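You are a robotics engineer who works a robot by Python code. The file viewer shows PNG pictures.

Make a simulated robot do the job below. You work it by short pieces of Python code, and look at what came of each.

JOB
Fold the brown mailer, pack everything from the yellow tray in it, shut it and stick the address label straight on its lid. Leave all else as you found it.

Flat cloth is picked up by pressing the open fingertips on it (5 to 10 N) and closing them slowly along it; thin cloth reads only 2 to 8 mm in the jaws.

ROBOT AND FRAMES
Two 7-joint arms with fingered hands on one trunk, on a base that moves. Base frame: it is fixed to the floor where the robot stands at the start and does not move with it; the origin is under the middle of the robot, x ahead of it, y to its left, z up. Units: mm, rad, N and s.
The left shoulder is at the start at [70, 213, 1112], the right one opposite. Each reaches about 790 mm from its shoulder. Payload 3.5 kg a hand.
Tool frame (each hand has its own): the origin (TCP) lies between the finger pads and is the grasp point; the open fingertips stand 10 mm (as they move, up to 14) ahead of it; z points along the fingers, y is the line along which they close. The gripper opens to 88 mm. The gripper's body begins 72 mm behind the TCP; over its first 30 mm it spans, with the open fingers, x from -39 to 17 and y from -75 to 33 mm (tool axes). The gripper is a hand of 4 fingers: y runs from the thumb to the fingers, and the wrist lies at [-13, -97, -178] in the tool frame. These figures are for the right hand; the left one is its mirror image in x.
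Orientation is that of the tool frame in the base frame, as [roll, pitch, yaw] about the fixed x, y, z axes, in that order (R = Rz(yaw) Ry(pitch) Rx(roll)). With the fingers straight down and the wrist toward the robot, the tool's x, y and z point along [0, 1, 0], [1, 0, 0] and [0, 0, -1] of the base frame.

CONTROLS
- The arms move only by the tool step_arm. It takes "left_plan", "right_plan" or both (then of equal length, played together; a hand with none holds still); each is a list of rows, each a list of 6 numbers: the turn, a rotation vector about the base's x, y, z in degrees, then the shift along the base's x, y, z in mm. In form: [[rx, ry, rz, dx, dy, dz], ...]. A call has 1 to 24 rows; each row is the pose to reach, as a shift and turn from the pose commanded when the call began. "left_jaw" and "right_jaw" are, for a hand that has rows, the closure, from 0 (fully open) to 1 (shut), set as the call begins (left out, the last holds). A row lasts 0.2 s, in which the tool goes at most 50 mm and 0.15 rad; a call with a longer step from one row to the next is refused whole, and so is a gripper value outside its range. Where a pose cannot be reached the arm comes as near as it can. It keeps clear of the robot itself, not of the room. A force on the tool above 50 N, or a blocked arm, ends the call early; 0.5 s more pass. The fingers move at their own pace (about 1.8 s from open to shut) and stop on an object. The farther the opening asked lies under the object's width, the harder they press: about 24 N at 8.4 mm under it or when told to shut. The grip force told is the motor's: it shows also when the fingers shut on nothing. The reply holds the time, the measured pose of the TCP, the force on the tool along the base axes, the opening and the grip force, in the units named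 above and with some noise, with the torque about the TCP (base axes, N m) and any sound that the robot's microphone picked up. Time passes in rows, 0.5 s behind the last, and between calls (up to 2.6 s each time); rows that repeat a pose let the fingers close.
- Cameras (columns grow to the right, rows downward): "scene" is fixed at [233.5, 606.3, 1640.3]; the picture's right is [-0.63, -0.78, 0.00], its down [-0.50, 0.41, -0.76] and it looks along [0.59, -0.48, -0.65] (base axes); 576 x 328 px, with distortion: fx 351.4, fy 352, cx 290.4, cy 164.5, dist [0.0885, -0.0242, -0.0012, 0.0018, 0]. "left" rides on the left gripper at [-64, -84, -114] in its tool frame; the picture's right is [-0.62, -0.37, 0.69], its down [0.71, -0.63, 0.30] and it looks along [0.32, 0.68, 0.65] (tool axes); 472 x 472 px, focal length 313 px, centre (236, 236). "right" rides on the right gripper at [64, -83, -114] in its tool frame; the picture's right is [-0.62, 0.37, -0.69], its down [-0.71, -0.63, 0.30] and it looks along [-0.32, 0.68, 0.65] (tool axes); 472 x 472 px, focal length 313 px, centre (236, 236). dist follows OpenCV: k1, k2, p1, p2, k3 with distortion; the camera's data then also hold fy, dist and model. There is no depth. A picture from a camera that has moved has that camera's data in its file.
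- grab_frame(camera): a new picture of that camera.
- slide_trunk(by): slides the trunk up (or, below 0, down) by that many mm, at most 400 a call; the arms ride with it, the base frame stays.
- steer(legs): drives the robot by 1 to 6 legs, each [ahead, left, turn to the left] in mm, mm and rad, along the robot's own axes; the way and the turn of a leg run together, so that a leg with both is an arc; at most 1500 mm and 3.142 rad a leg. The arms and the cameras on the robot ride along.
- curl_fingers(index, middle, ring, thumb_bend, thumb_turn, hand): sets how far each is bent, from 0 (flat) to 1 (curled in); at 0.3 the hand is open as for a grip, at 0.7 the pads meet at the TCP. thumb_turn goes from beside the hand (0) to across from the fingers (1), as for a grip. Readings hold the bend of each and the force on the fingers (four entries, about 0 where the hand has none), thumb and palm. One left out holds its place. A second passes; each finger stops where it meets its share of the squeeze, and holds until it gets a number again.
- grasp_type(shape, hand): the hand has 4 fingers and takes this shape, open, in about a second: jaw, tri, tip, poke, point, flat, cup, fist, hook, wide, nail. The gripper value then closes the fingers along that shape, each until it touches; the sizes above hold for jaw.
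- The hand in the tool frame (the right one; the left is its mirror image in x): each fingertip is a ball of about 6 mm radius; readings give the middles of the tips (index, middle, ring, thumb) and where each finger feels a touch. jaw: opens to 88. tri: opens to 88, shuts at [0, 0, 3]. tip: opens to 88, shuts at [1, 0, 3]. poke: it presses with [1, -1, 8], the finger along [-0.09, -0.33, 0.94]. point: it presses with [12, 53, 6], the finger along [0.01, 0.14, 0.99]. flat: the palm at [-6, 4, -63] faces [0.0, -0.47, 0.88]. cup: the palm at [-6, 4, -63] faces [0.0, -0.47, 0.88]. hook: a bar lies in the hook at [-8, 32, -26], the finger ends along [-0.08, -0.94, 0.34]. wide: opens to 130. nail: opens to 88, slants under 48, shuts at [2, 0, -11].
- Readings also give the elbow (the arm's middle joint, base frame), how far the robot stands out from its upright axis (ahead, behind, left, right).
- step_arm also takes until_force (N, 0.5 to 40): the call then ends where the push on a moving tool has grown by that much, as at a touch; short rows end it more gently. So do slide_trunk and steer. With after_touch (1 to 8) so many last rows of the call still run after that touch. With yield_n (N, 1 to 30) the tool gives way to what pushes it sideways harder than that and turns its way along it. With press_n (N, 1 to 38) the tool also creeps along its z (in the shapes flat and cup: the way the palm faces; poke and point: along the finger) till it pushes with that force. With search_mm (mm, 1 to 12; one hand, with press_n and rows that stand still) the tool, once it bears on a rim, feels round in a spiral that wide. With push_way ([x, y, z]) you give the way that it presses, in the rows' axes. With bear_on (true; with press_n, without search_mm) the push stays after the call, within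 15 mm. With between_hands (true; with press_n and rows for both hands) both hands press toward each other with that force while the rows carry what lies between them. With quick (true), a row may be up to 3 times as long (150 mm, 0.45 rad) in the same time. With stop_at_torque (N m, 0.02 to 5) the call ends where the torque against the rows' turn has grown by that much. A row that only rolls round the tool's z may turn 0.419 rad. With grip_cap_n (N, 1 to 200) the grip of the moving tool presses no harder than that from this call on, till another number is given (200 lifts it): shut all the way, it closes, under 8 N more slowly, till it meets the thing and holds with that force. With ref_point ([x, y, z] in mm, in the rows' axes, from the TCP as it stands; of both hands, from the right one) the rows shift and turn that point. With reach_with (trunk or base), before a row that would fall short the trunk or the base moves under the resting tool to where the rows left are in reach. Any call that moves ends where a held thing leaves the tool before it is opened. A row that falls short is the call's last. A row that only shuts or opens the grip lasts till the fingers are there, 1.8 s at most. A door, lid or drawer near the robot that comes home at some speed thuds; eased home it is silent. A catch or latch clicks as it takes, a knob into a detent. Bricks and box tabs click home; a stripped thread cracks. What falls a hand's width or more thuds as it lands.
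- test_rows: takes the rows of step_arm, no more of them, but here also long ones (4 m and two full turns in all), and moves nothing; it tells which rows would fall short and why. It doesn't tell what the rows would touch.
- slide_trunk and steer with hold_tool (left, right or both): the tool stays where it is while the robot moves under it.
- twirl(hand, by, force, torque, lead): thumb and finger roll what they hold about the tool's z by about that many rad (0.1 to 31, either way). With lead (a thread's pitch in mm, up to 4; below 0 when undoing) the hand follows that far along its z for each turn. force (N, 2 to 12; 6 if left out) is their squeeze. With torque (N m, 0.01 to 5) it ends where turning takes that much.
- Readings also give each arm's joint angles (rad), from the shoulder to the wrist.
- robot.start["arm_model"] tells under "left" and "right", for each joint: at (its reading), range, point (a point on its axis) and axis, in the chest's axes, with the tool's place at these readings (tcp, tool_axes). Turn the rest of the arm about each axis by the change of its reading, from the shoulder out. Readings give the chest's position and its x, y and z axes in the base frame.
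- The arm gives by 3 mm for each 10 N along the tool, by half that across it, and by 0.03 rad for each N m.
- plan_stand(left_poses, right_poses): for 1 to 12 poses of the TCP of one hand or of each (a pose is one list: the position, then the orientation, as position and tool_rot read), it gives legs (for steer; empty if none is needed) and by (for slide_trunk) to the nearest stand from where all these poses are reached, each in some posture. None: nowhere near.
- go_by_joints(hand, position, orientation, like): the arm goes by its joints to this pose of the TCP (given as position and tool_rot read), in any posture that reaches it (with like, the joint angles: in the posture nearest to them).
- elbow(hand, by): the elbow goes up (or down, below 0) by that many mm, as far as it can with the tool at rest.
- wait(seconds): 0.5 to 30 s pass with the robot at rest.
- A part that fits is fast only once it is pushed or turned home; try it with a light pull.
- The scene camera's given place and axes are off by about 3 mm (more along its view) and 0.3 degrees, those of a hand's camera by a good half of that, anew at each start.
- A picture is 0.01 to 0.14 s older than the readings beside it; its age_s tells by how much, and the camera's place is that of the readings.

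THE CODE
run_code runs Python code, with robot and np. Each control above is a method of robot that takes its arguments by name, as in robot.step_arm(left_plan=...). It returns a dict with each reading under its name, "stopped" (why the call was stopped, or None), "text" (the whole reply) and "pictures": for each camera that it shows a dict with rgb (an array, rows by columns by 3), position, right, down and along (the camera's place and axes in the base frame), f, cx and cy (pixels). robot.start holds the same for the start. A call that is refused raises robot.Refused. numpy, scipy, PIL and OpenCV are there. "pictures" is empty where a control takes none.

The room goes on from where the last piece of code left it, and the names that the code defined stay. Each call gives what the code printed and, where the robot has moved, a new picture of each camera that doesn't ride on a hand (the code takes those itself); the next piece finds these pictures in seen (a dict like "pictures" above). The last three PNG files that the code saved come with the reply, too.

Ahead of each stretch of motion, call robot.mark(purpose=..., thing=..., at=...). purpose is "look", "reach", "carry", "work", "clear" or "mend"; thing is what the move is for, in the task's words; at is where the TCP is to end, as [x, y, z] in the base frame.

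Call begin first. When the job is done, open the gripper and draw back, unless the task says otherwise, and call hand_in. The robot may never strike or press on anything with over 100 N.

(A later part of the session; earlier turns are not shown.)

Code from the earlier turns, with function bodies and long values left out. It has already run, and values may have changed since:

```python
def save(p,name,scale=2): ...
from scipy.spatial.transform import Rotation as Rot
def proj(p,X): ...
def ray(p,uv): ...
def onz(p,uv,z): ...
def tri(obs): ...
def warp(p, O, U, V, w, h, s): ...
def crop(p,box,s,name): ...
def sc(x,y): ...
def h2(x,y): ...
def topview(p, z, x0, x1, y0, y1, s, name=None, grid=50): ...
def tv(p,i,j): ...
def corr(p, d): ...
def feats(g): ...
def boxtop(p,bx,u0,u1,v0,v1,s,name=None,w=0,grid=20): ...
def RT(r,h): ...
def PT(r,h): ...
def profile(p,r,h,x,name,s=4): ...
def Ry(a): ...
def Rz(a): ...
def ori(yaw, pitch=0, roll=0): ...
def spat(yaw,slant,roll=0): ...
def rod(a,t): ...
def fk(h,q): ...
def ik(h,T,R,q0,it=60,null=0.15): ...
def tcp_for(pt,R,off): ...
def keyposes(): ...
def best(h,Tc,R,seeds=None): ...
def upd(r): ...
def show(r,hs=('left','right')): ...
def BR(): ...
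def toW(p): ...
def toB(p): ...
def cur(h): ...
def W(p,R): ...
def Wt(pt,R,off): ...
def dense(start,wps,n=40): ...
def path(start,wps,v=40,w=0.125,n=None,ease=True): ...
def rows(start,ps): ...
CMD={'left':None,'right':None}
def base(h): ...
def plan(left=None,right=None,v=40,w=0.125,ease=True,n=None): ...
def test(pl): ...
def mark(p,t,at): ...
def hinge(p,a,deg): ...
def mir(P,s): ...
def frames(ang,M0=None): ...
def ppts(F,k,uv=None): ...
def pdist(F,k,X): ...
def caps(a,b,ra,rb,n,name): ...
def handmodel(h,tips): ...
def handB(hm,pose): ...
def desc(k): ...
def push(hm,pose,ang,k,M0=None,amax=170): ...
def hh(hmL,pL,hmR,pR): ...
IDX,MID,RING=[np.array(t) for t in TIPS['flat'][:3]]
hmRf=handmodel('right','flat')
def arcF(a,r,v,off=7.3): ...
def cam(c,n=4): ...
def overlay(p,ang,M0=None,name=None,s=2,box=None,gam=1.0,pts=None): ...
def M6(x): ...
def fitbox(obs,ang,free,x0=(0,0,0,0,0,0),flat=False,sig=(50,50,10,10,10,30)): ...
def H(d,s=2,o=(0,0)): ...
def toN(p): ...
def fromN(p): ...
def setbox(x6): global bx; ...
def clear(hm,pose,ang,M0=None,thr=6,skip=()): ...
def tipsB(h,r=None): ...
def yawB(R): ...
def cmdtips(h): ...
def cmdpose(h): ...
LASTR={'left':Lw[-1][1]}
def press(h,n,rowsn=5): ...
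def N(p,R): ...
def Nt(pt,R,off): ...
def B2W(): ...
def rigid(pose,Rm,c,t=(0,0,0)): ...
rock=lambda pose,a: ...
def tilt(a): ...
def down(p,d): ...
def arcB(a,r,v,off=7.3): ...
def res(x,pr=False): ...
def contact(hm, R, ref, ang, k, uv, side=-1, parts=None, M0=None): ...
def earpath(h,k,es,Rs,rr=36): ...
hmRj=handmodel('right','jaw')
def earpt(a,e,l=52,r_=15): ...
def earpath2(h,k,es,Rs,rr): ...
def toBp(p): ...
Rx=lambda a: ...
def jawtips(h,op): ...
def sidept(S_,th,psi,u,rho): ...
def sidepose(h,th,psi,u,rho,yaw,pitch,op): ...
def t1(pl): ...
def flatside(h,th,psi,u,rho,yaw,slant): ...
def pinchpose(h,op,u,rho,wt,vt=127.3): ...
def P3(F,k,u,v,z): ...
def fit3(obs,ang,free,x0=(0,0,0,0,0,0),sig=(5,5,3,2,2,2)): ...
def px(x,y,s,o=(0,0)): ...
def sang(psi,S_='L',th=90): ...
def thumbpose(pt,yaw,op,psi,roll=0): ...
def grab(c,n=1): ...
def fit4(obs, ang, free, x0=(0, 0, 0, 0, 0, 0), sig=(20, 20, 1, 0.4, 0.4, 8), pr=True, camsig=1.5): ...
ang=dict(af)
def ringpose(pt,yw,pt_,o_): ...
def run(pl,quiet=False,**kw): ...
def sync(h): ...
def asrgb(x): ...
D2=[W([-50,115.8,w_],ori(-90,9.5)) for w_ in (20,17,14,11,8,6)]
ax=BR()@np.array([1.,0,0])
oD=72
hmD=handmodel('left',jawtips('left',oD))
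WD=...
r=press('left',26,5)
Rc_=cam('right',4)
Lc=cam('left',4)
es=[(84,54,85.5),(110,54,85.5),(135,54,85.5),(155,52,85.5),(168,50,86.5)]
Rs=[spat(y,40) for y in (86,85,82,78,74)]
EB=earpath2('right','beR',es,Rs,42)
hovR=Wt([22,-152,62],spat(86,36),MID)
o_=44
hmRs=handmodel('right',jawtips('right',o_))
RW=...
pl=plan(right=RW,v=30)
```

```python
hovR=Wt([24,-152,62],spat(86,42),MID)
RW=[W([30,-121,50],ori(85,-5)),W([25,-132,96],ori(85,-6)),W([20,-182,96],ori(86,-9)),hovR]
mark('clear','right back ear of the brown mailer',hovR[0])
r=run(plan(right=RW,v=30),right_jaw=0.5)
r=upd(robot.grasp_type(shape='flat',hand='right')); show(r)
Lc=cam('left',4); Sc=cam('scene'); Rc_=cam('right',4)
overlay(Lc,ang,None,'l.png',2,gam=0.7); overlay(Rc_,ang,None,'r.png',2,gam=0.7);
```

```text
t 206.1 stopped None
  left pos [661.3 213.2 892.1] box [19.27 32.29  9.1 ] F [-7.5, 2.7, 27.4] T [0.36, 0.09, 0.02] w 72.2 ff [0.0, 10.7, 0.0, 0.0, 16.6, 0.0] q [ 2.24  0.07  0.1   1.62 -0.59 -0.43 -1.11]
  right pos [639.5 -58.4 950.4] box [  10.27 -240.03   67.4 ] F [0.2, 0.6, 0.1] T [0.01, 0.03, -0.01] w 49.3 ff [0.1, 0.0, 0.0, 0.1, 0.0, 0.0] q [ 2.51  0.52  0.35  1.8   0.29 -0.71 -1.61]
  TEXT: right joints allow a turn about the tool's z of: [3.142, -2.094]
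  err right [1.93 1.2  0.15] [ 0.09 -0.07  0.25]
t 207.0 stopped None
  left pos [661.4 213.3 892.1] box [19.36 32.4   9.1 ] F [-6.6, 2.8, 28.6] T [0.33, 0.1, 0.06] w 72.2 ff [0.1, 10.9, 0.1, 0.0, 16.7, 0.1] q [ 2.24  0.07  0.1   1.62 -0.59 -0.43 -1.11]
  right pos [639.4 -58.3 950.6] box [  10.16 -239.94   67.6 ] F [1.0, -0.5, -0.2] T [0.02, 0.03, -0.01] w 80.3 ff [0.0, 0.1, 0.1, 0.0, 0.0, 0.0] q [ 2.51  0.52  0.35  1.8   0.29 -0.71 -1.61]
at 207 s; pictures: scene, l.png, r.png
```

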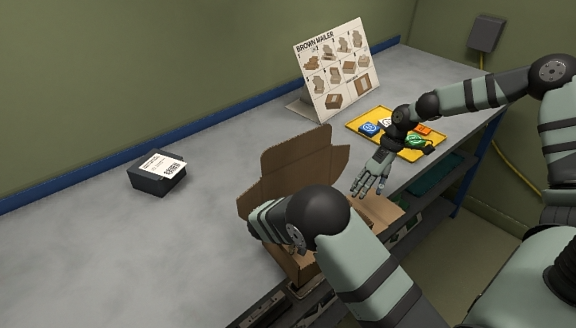

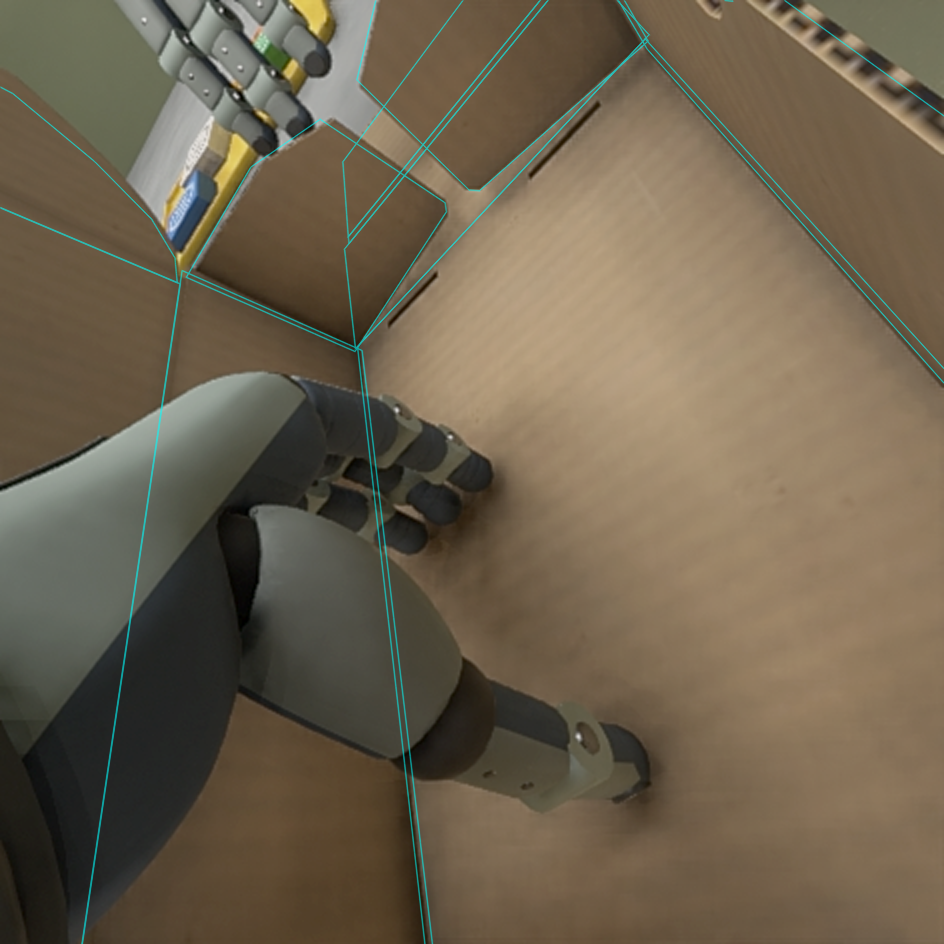

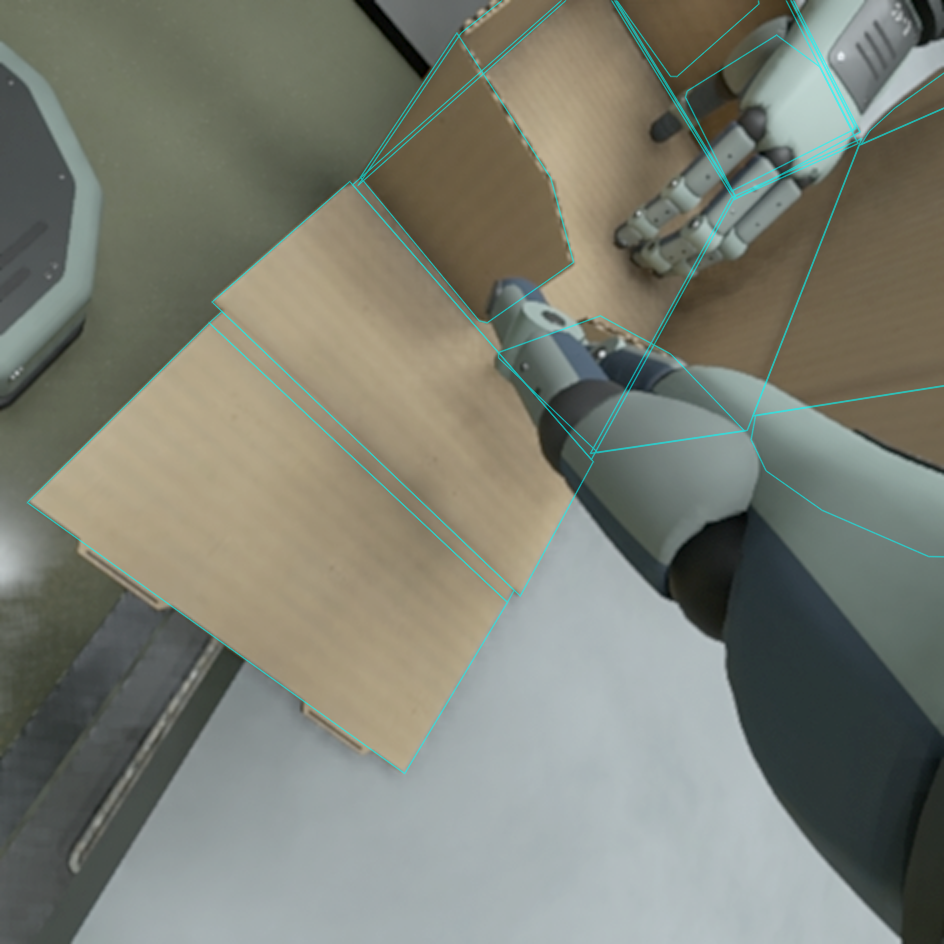

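```python
ang.update(beR=81,back=86.5)
es=[(84,54,86.5),(110,54,86.5),(135,54,86.5),(155,52,86.5),(169,50,87)]; Rs=[spat(y,44) for y in (86,85,82,78,74)]
EB=earpath2('right','beR',es,Rs,43)
outw=[EB[2],EB[1],Wt([24,-140,47],spat(85,38),MID),Wt([0,-215,42],spat(82,22),MID),Wt([-28,-290,14],spat(79,6),MID)]
A_=path(base('right'),EB,v=16,w=0.08)+[EB[-1]]+path(EB[-1],outw,v=28,w=0.11)
for p in A_:
    c=[x for x in clear(hmRf,p,ang,thr=7) if not x.startswith('beR')]
    if c: print(toB(p[0]+p[1]@MID).round(0),c)
pl={'right':A_}; print(t1(pl))
mark('work','right back ear of the brown mailer',EB[-1][0])
r=run(pl)
Lc=cam('left',4); Rc_=cam('right',4); ang['beR']=92
overlay(Lc,ang,None,'l.png',2,gam=0.7); overlay(Rc_,ang,None,'r.png',2,gam=0.7);
```

```text
[  26. -106.   45.] ['feR:index 7@(-134,-201)']
[ 29. -92.  45.] ['feR:thumb 6@(-151,-179)']
[ 30. -90.  45.] ['feR:thumb 6@(-151,-180)']
(20, 'every row is in reach')
t 211.5 stopped None
  left pos [660.5 211.7 890.5] box [18.54 30.75  7.5 ] F [-5.1, 0.9, 26.9] T [0.48, 0.13, 0.07] w 72.2 ff [0.0, 8.7, 0.0, 0.0, 17.1, 0.0] q [ 2.24  0.07  0.1   1.62 -0.59 -0.42 -1.11]
  right pos [ 571.6 -179.2  848.6] box [ -51.87 -363.9   -34.4 ] F [0.3, 0.3, 0.4] T [0.0, -0.04, -0.02] w 0.0 ff [0.0, 0.0, 0.1, 0.0, 0.0, 0.0] q [ 2.58  1.3  -0.08  1.77  0.04 -0.86 -2.1 ]
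  TEXT: right joints allow a turn about the tool's z of: [5.585, -1.92]
  err right [-0.15 -1.1   0.31] [-0.01  0.06  0.03]
at 211 s; pictures: scene, l.png, r.png
```

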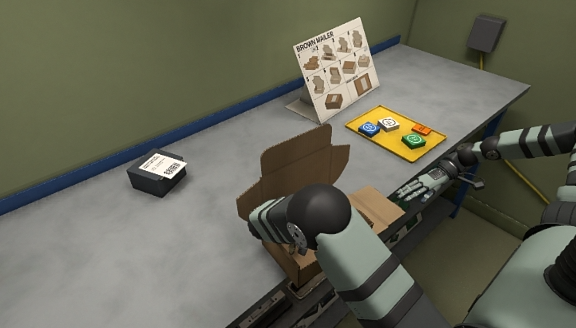

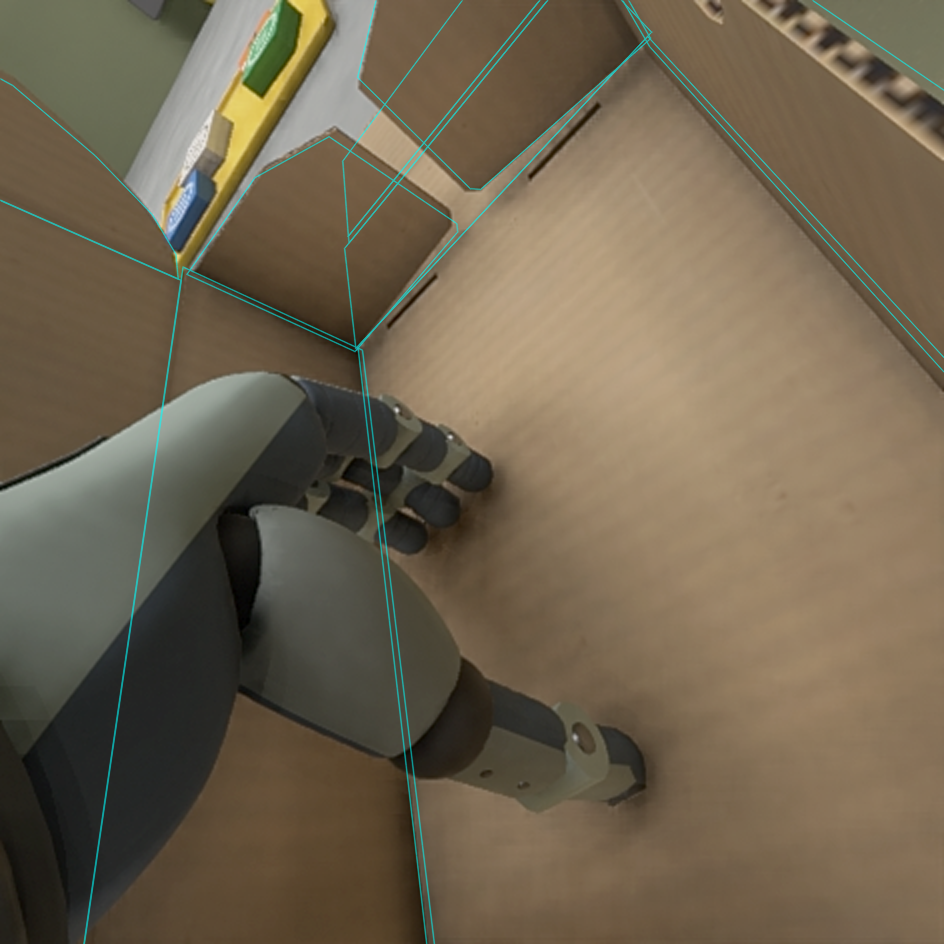

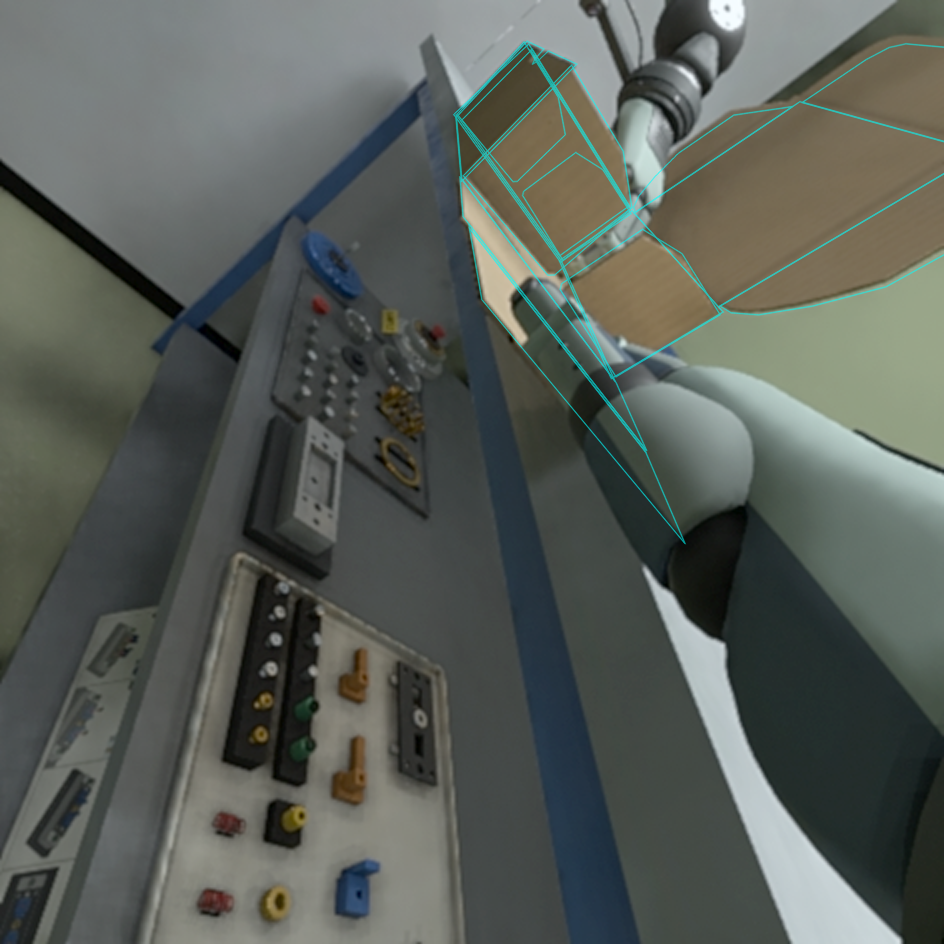

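```python
STRAY=cam('scene',24)
ang['beR']=88
fs=[(20,0,-32,48,80,2),(45,0,-22,50,81,3),(68,4,-10,52,83,3),(88,15,0,52,86,2),(90,40,6,56,88,0),(90,60,8,63,90,-2)]
FW=[flatside('right',*f)[0] for f in fs]
und=[Wt([-34,-291,-12],spat(79,3),MID),Wt([-36,-276,-25],spat(79,2),MID),Wt([-36,-250,-22],spat(79,2),MID)]
pl=plan(right=und+FW,v=20,w=0.1)
for p in pl['right'][:8]: print(toB(p[0]+p[1]@MID).round(0),clear(hmRf,p,ang,thr=12))
a=dict(ang,outR=90,topR=28,inR=28,feR=90,beR=90); print(clear(hmRf,FW[-1],a,thr=25))
print(t1(pl))
mark('work','right side wall of the brown mailer',FW[-1][0])
r=run(pl); print(tipsB('right').round(0).tolist(), r['right_touch'])
Lc=cam('left',4); Rc_=cam('right',4)
overlay(Lc,a,None,'l.png',2,gam=0.7); overlay(Rc_,a,None,'r.png',2,gam=0.7);
```

```text
[ -30. -291.    5.] []
[ -34. -291.  -12.] []
[ -36. -279.  -25.] []
[ -36. -259.  -24.] ['inR:middle 11@(-40,-279)']
[ -35. -247.  -12.] ['inR:middle -3@(-40,-272)', 'bench:ring 12']
[ -34. -245.    7.] ['inR:ring 1@(-18,-256)']
[ -33. -244.   27.] []
[ -31. -239.   46.] []
['inR:middle -5@(8,-263)']
(20, 'every row is in reach')
t 215.9 stopped None
  left pos [661.7 213.9 891.8] box [19.63 33.01  8.8 ] F [-4.4, 2.4, 25.1] T [0.26, 0.03, -0.06] w 71.5 ff [0.1, 11.3, 0.0, 0.1, 14.4, 0.1] q [ 2.24  0.07  0.1   1.62 -0.59 -0.42 -1.12]
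  right pos [633.6  48.9 941.9] box [  -0.67 -133.13   58.9 ] F [-0.2, -0.9, 0.9] T [0.14, -0.02, -0.02] w 0.0 ff [0.1, 1.7, 0.2, 0.0, 0.0, 0.0] q [ 2.09  0.85  0.58  1.82 -0.28 -0.63 -1.62]
  TEXT: right joints allow a turn about the tool's z of: [5.411, -2.443]
  err right [ 0.73 -0.49  0.46] [ 0.21 -0.35  0.09]
[[-11.0, -75.0, 115.0], [8.0, -64.0, 119.0], [26.0, -72.0, 114.0], [-35.0, -112.0, 117.0]] [None, [-9.3, 89.8, -12.8], None, None]
at 216 s; pictures: scene, l.png, r.png
```

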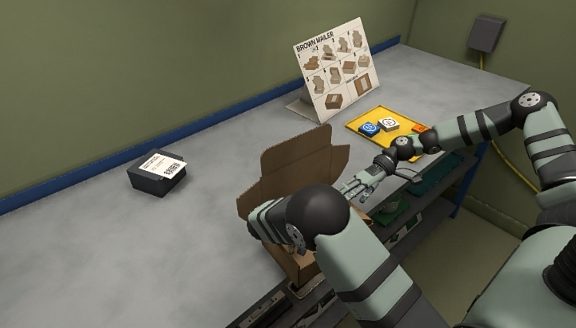

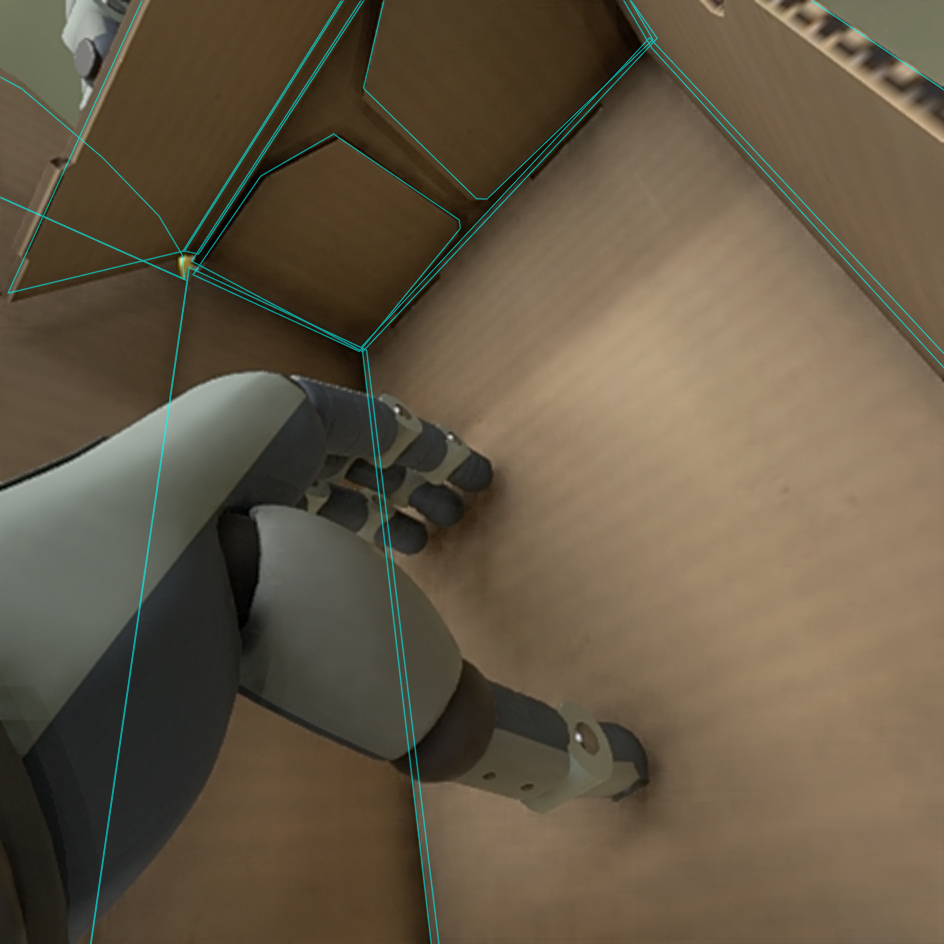

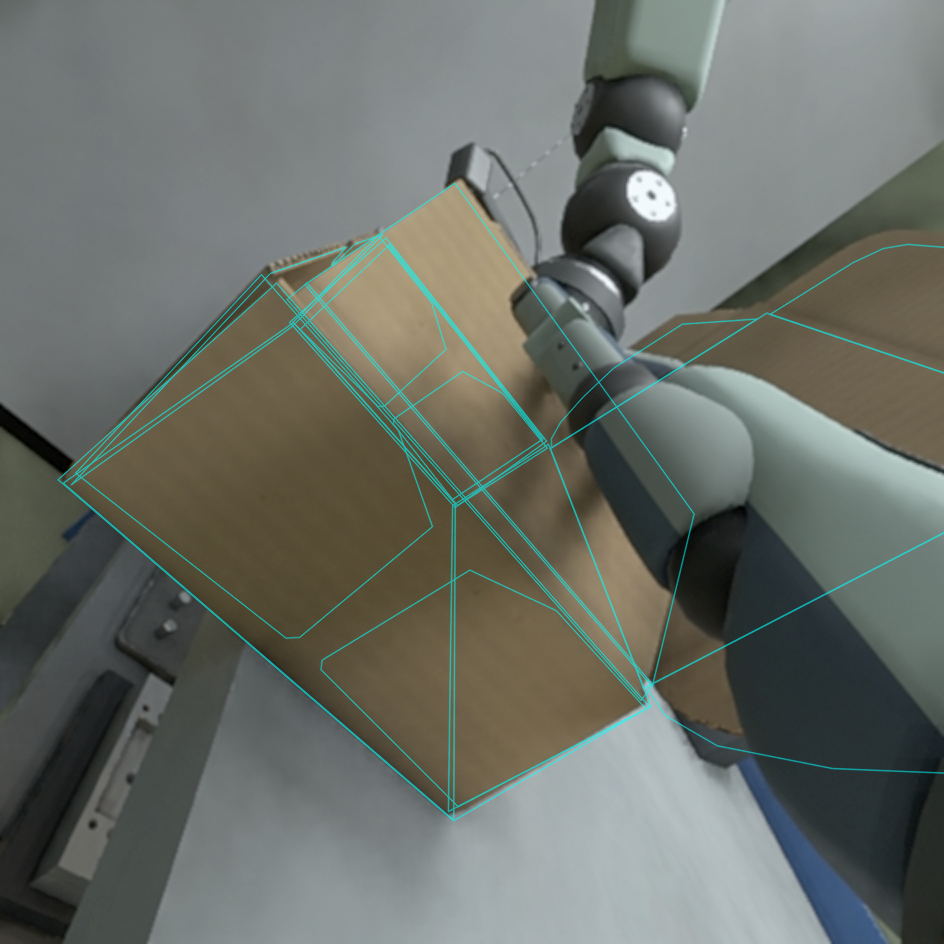

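```python
mark('work','right inner wall of the brown mailer',W([0,-125,13],ori(90,3.5))[0])
op=54
s1=sidepose('right',88.5,88,9,47,90,27,op)[0]; s2=sidepose('right',89,116,9,47,90,21,op)[0]
RL=[]
for psi,rho,o_,pt_ in [(130,49,46,14),(145,51,37,9),(159,53,28,5),(170,55,26,4),(179,57,26,3.5)]:
    p,aa=sidepose('right',89.5,psi,9,rho,90,pt_,o_); RL.append(p); a=dict(ang,feR=90,beR=90); a.update(aa)
    tj=jawtips('right',o_); print(toB(p[0]).round(1),toB(p[0]+tj@p[1].T)[[1,3]].round(0).tolist(),clear(handmodel('right',tj),p,a,thr=6))
r=upd(robot.grasp_type(shape='jaw',hand='right')); show(r,('right',))
st=base('right'); mid=(st[0]*0.45+s1[0]*0.55+[0,0,3],s1[1])
pl={'right':[mid,s1]+path(s1,[s2],n=4,ease=False)}; print(t1({'right':pl['right']+RL}))
r=run(pl,right_jaw=1-op/88,grip_cap_n=20); print(tipsB('right').round(0).tolist(), r['right_touch'], r['right_bend'])
Lc=cam('left',4); Rc_=cam('right',4); a=dict(ang,feR=90,beR=90,outR=89,topR=50,inR=65)
overlay(Lc,a,None,'l.png',2,gam=0.7); overlay(Rc_,a,None,'r.png',2,gam=0.7);
```

```text
[  -0.  -100.5   50.3] [[9.0, -71.0, 51.0], [0.0, -127.0, 38.0]] ['outR:thumb 2@(0,-158)', 'inR:index -0@(-5,-248)']
[   0.  -102.7   41. ] [[9.0, -78.0, 39.0], [0.0, -126.0, 32.0]] ['feR:thumb 6@(-105,-194)', 'beR:thumb 6@(105,-194)', 'outR:thumb 0@(0,-152)', 'topR:thumb1 6@(-8,-178)', 'inR:index -0@(-5,-250)']
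[  -0.  -107.1   32.7] [[9.0, -87.0, 29.0], [0.0, -127.0, 26.0]] ['feR:thumb 6@(-99,-193)', 'beR:thumb 6@(99,-193)', 'outR:thumb 1@(0,-146)', 'topR:thumb1 4@(-9,-178)', 'inR:index -0@(-5,-252)']
[  -0.  -115.    26.3] [[9.0, -96.0, 22.0], [0.0, -134.0, 20.0]] ['inR:index -0@(-5,-254)']
[  -0.  -123.3   22. ] [[9.0, -104.0, 18.0], [-0.0, -142.0, 16.0]] ['feR:index 3@(-91,-188)', 'beR:ring 4@(95,-170)', 'topR:index1 2@(-9,-211)', 'inR:index -1@(-5,-256)']
t 216.8 stopped None
  right pos [634.1  50.  944.4] box [  -0.23 -132.01   61.4 ] F [-0.1, 0.5, 3.0] T [0.13, -0.06, 0.02] w 81.6 ff [1.2, 1.6, 0.0, 0.1, 0.0, 0.0] q [ 2.09  0.85  0.58  1.82 -0.29 -0.63 -1.62]
(11, 'every row is in reach')
t 218.6 stopped None
  left pos [661.6 213.6 891.5] box [19.55 32.7   8.5 ] F [-4.0, 1.2, 25.0] T [0.46, 0.09, -0.1] w 72.2 ff [0.0, 8.4, 0.0, 0.1, 16.7, 0.1] q [ 2.24  0.07  0.1   1.62 -0.59 -0.43 -1.11]
  right pos [637.7  81.1 941.6] box [   1.91 -100.77   58.6 ] F [-1.6, -0.1, 1.9] T [0.04, -0.08, 0.0] w 56.2 ff [0.3, 1.2, 0.0, 0.0, 0.0, 0.0] q [ 2.14  0.7   0.63  1.82 -0.14 -0.54 -1.56]
  TEXT: right joints allow a turn about the tool's z of: [5.236, -2.443]
  err right [1.91 0.89 0.58] [ 0.06 -0.06  0.26]
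[[-3.0, -68.0, 68.0], [11.0, -69.0, 67.0], [25.0, -69.0, 71.0], [2.0, -133.0, 43.0]] [None, [-9.1, 31.7, 8.7], None, None] [0.45, 0.45, 0.45, 0.44, 0.99]
at 219 s; pictures: scene, l.png, r.png
```

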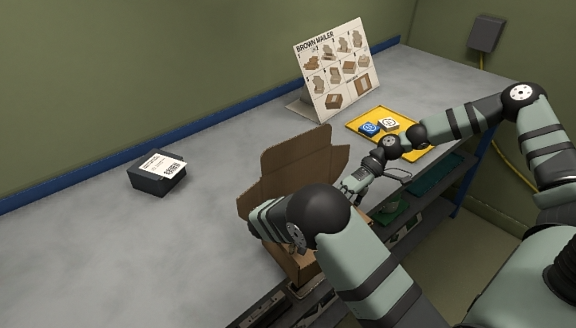

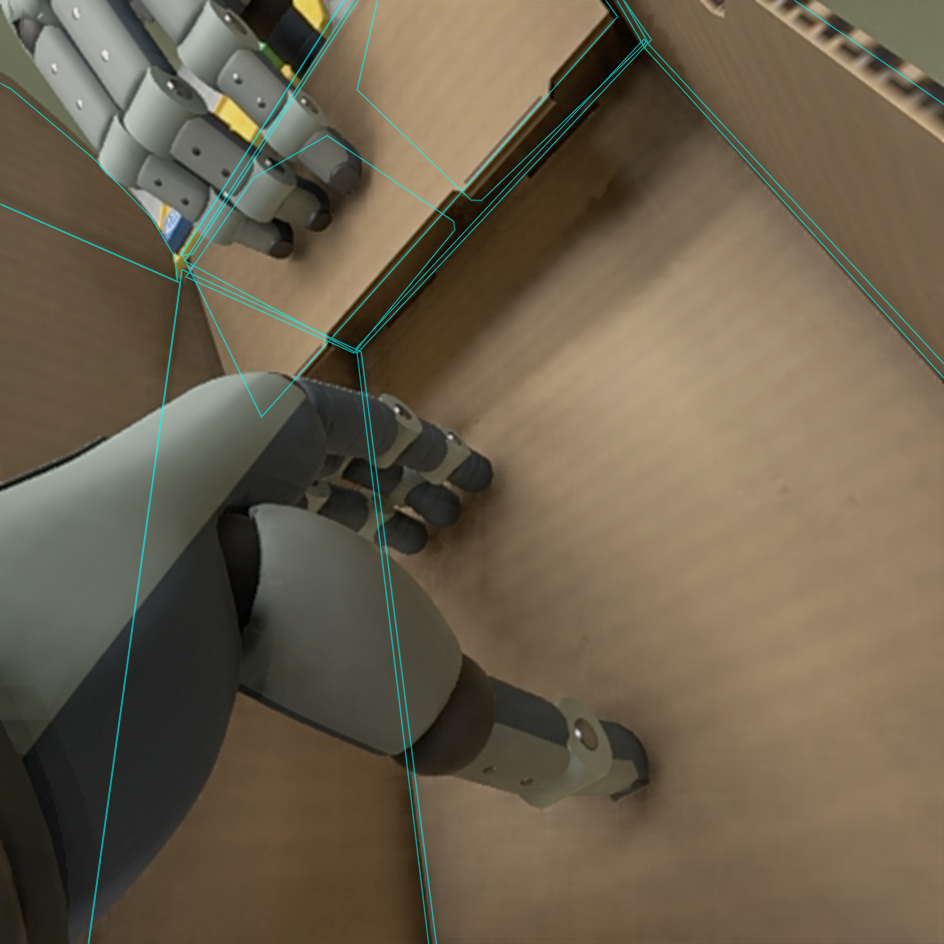

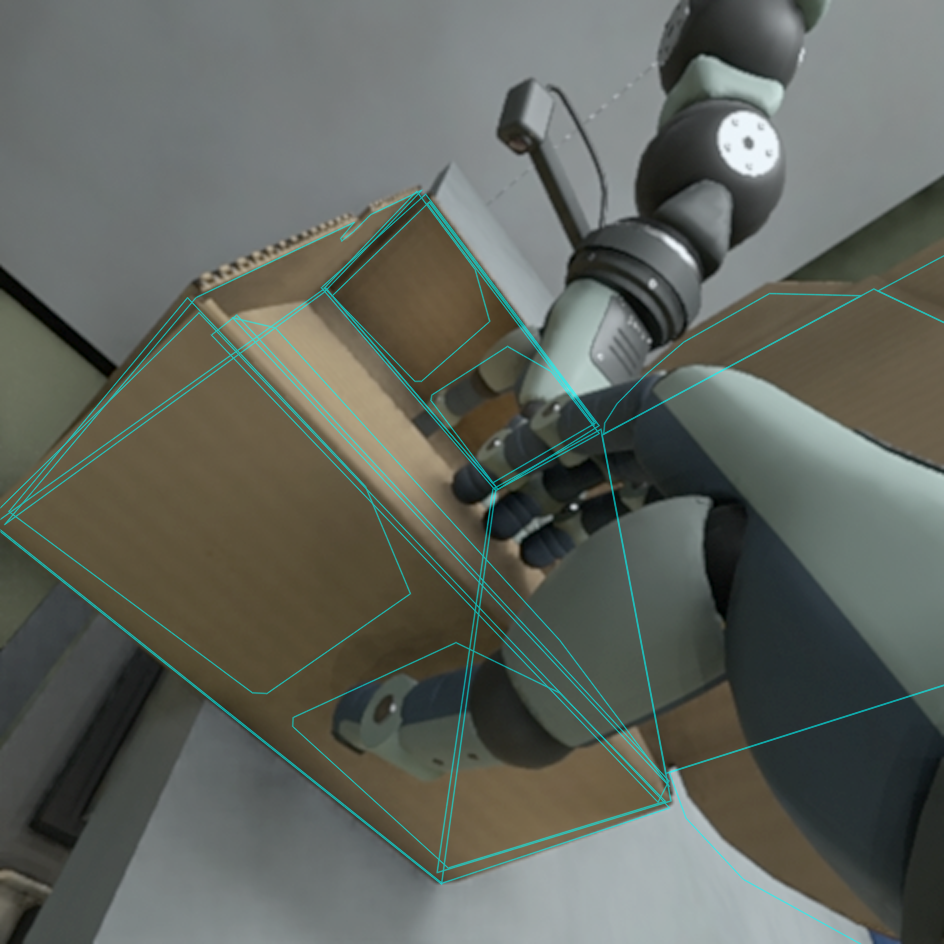

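```python
RL2=[W([0,-103,50],ori(90,14)),W([0,-106,41],ori(90,9)),W([0,-110.5,33],ori(90,5)),W([0,-118,27],ori(90,3.5)),W([0,-124,22],ori(90,3)),W([0,-126.5,17],ori(90,3))]
r=run({'right':RL2},right_jaw=1-28/88); print(tipsB('right').round(1).tolist(), r['right_touch'], r['right_bend'])
ok=r['stopped'] is None and abs(tipsB('right')[1,1])>101
if ok:
    r=upd(robot.step_arm(right_plan=[[0]*6]*6,press_n=24,push_way=[0,0,-1])); CMD['right']=None; show(r); print(tipsB('right').round(1).tolist(), r['right_touch'])
Lc=cam('left',6); Rc_=cam('right',4)
overlay(Lc,None,None,'l.png',4,(70,0,350,200),gam=0.6); overlay(Rc_,None,None,'r.png',2,gam=0.7);
```

```text
t 220.3 stopped None
  left pos [661.2 214.2 892.6] box [19.12 33.29  9.6 ] F [-2.0, 0.2, 26.1] T [0.56, 0.17, -0.09] w 71.6 ff [0.1, 6.8, 0.1, 0.1, 19.2, 0.1] q [ 2.24  0.06  0.1   1.61 -0.59 -0.43 -1.11]
  right pos [637.2  63.1 908.9] box [   2.25 -118.78   25.9 ] F [0.1, 11.8, 13.3] T [0.39, -0.06, 0.06] w 36.4 ff [8.7, 4.9, 1.9, 0.0, 0.0, 0.0] q [ 2.23  0.53  0.55  1.81  0.03 -0.51 -1.54]
  TEXT: right joints allow a turn about the tool's z of: [3.316, -2.269]
  err right [2.25 7.72 8.9 ] [ 0.97 -0.44  0.66]
[[-3.1, -90.3, 25.2], [10.6, -91.2, 24.8], [24.5, -90.5, 28.1], [1.4, -131.8, 24.1]] [[4.9, 24.7, 3.8], [-9.7, 23.7, 3.8], [-22.3, 24.4, 1.2], None] [0.5, 0.5, 0.51, 0.6, 1.0]
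at 221 s; pictures: scene, l.png, r.png
```

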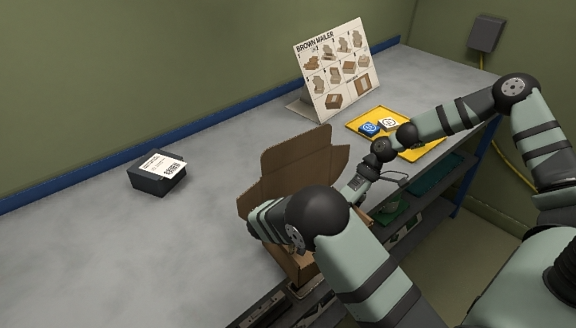

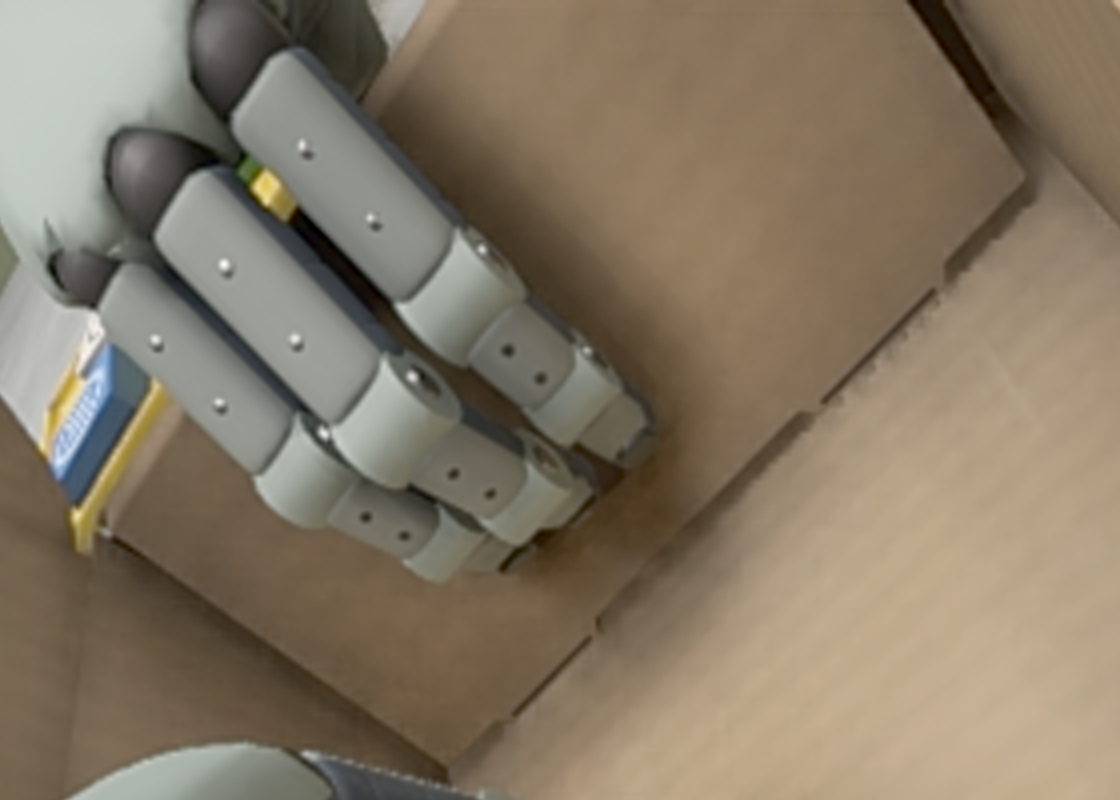

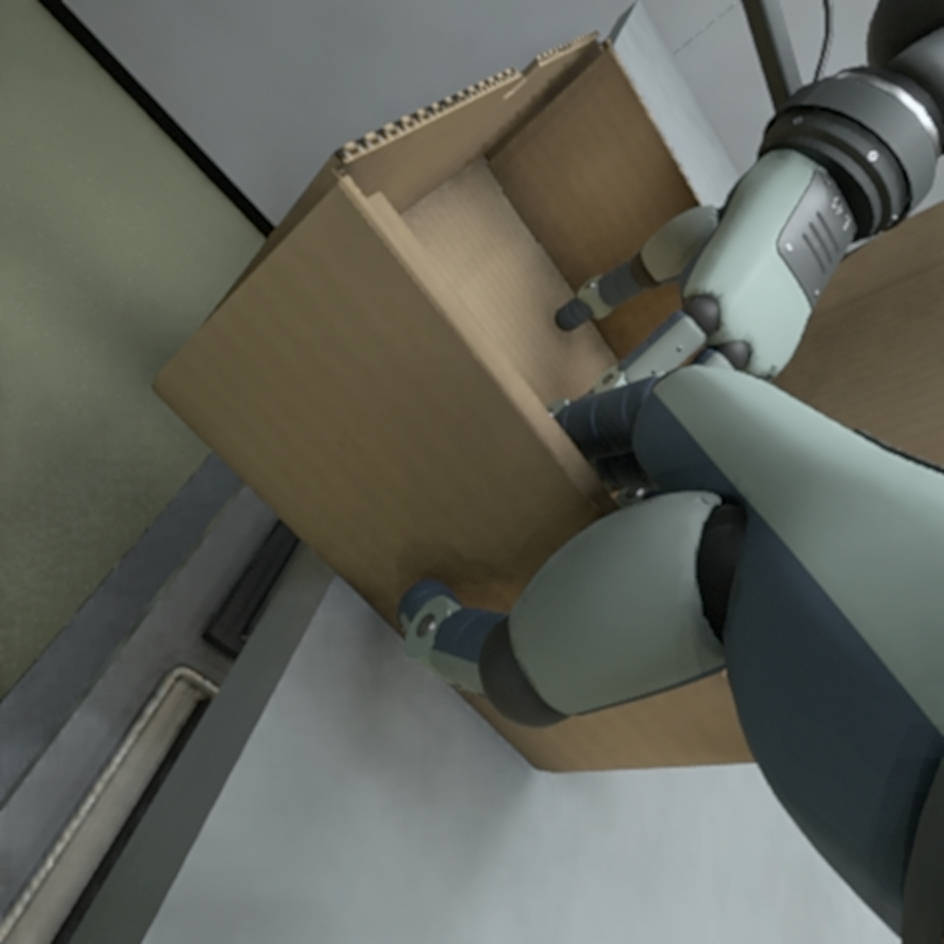

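```python
mark('mend','right inner wall of the brown mailer',W([0,-126.5,32],ori(90,3))[0])
r=run({'right':[W([0,-125.5,25],ori(90,3)),W([0,-126,30],ori(90,3)),W([0,-126.5,32],ori(90,3)),W([0,-126.5,32],ori(90,3))]}); print(tipsB('right').round(1).tolist(), r['right_touch'], r['right_bend'])
Lc=cam('left',6); Rc_=cam('right',4)
overlay(Lc,None,None,'l.png',4,(70,0,350,200),gam=0.6); overlay(Rc_,None,None,'r.png',2,gam=0.7);
```

```text
t 222.1 stopped None
  left pos [662.6 212.5 892.9] box [20.6  31.65  9.9 ] F [-1.2, -1.7, 26.7] T [0.78, 0.24, 0.13] w 71.0 ff [0.0, 4.3, 0.1, 0.0, 22.9, 0.0] q [ 2.25  0.06  0.1   1.62 -0.58 -0.43 -1.11]
  right pos [635.4  57.9 913.4] box [   0.7  -124.06   30.4 ] F [0.2, 8.4, -2.1] T [0.04, -0.02, 0.04] w 29.2 ff [4.2, 2.2, 0.5, 0.0, 0.1, 0.1] q [ 2.25  0.53  0.54  1.82  0.05 -0.52 -1.53]
  TEXT: right joints allow a turn about the tool's z of: [3.316, -2.269]
  err right [ 0.7   2.44 -1.6 ] [-0.16 -0.11  0.2 ]
[[-4.7, -99.8, 27.7], [9.8, -98.0, 27.9], [24.1, -99.3, 31.8], [-0.5, -133.9, 30.1]] [[4.4, 21.2, 4.9], [-8.7, 21.1, 5.1], [-22.7, 20.4, 2.2], None] [0.53, 0.52, 0.53, 0.62, 1.0]
at 222 s; pictures: scene, l.png, r.png
```

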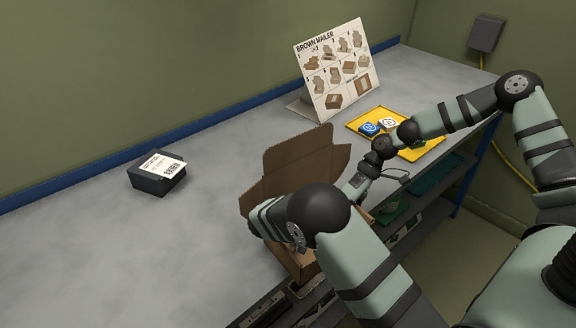

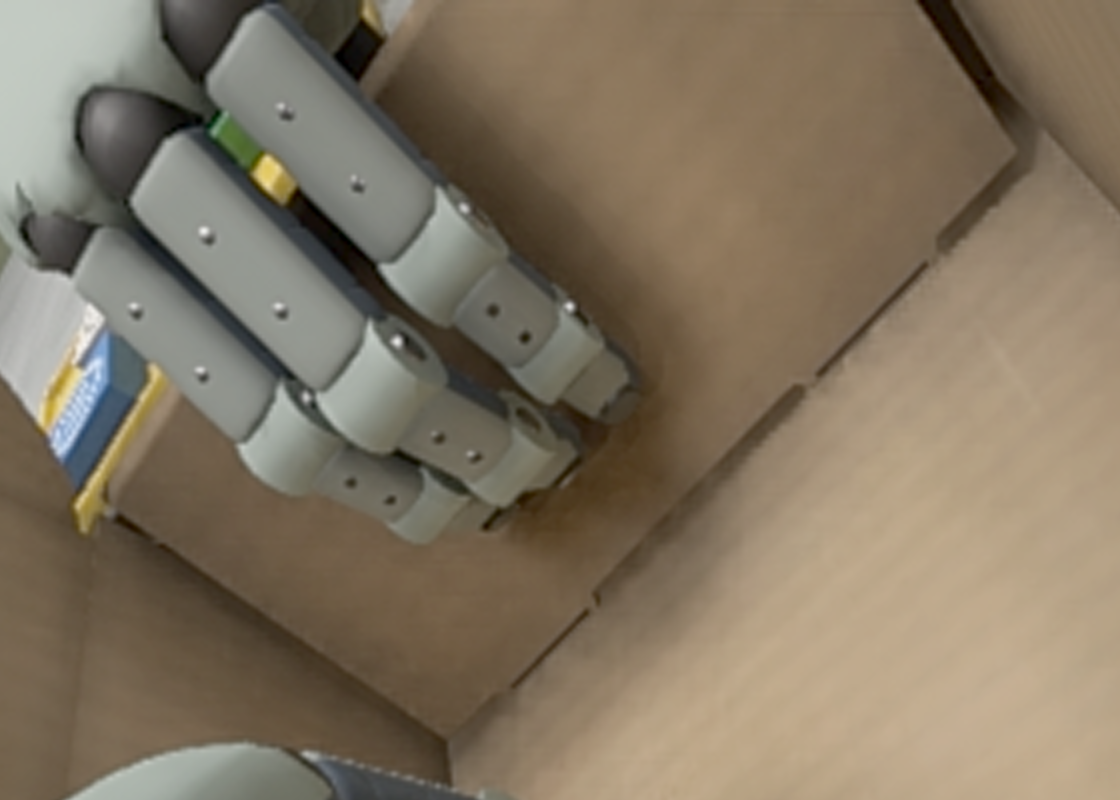

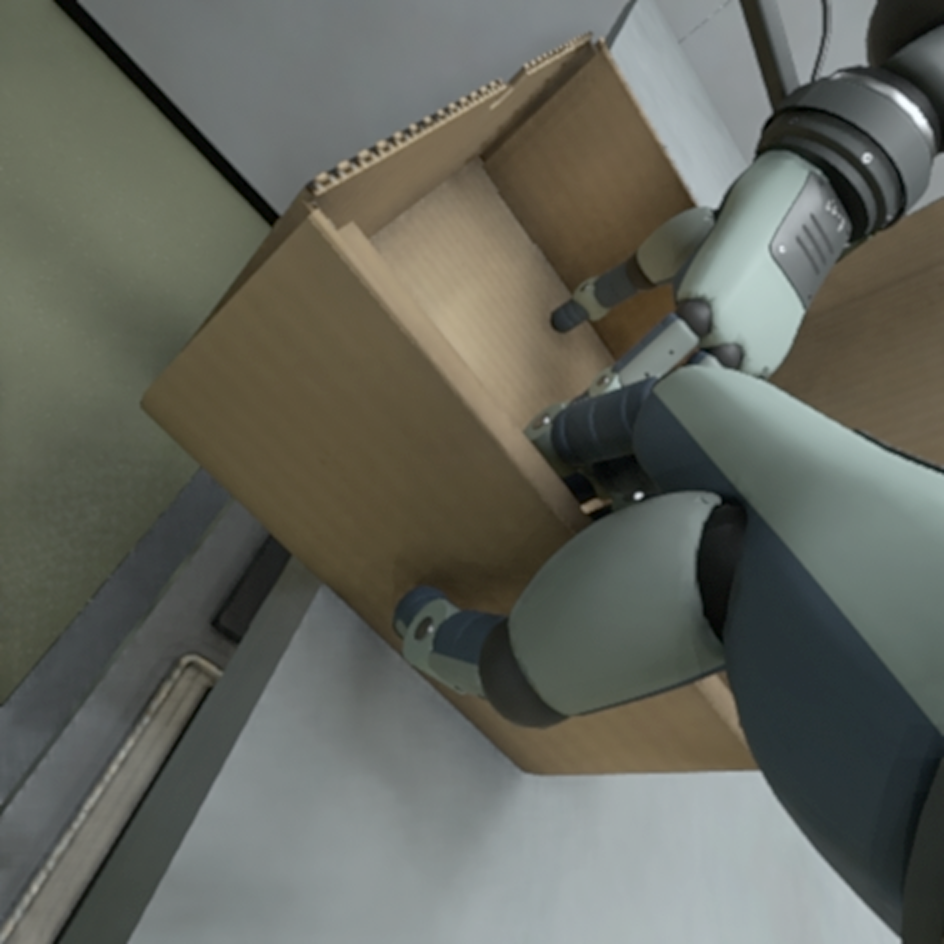

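```python
pe=W([0,-121,31],ori(90,2))
r=run({'right':[W([0,-123.5,31.5],ori(90,2.5)),pe]+[pe]*6},right_jaw=1.0,grip_cap_n=200); print(tipsB('right').round(1).tolist(), r['right_touch'], r['right_bend'],r['right_grasp_force'])
Lc=cam('left',6); Rc_=cam('right',4); Sc=cam('scene')
overlay(Lc,None,None,'l.png',4,(70,0,350,200),gam=0.6); overlay(Rc_,None,None,'r.png',2,gam=0.7);
```

```text
t 224.2 stopped None
  left pos [662.4 210.2 892.8] box [20.51 29.35  9.8 ] F [-0.1, -2.3, 25.4] T [0.6, 0.15, 0.18] w 68.8 ff [0.1, 5.7, 0.0, 0.1, 19.9, 0.0] q [ 2.24  0.06  0.11  1.62 -0.58 -0.42 -1.11]
  right pos [635.3  59.8 913.7] box [   0.51 -122.16   30.7 ] F [1.0, -2.3, 0.4] T [0.1, 0.01, 0.01] w 20.3 ff [10.4, 4.5, 1.4, 0.0, 18.1, 0.1] q [ 2.26  0.51  0.55  1.82  0.06 -0.51 -1.51]
  TEXT: right joints allow a turn about the tool's z of: [3.142, -2.269]
  err right [ 0.51 -1.16 -0.3 ] [ 0.15 -0.06  0.03]
[[-3.9, -100.6, 28.5], [9.0, -99.7, 28.1], [23.9, -100.7, 32.5], [0.5, -129.5, 28.4]] [[5.1, 18.6, 3.7], [-8.8, 17.8, 3.7], [-24.1, 17.3, 0.4], [0.4, -4.1, 1.7]] [0.57, 0.56, 0.57, 0.65, 1.0] 24.0
at 225 s; pictures: scene, l.png, r.png
```

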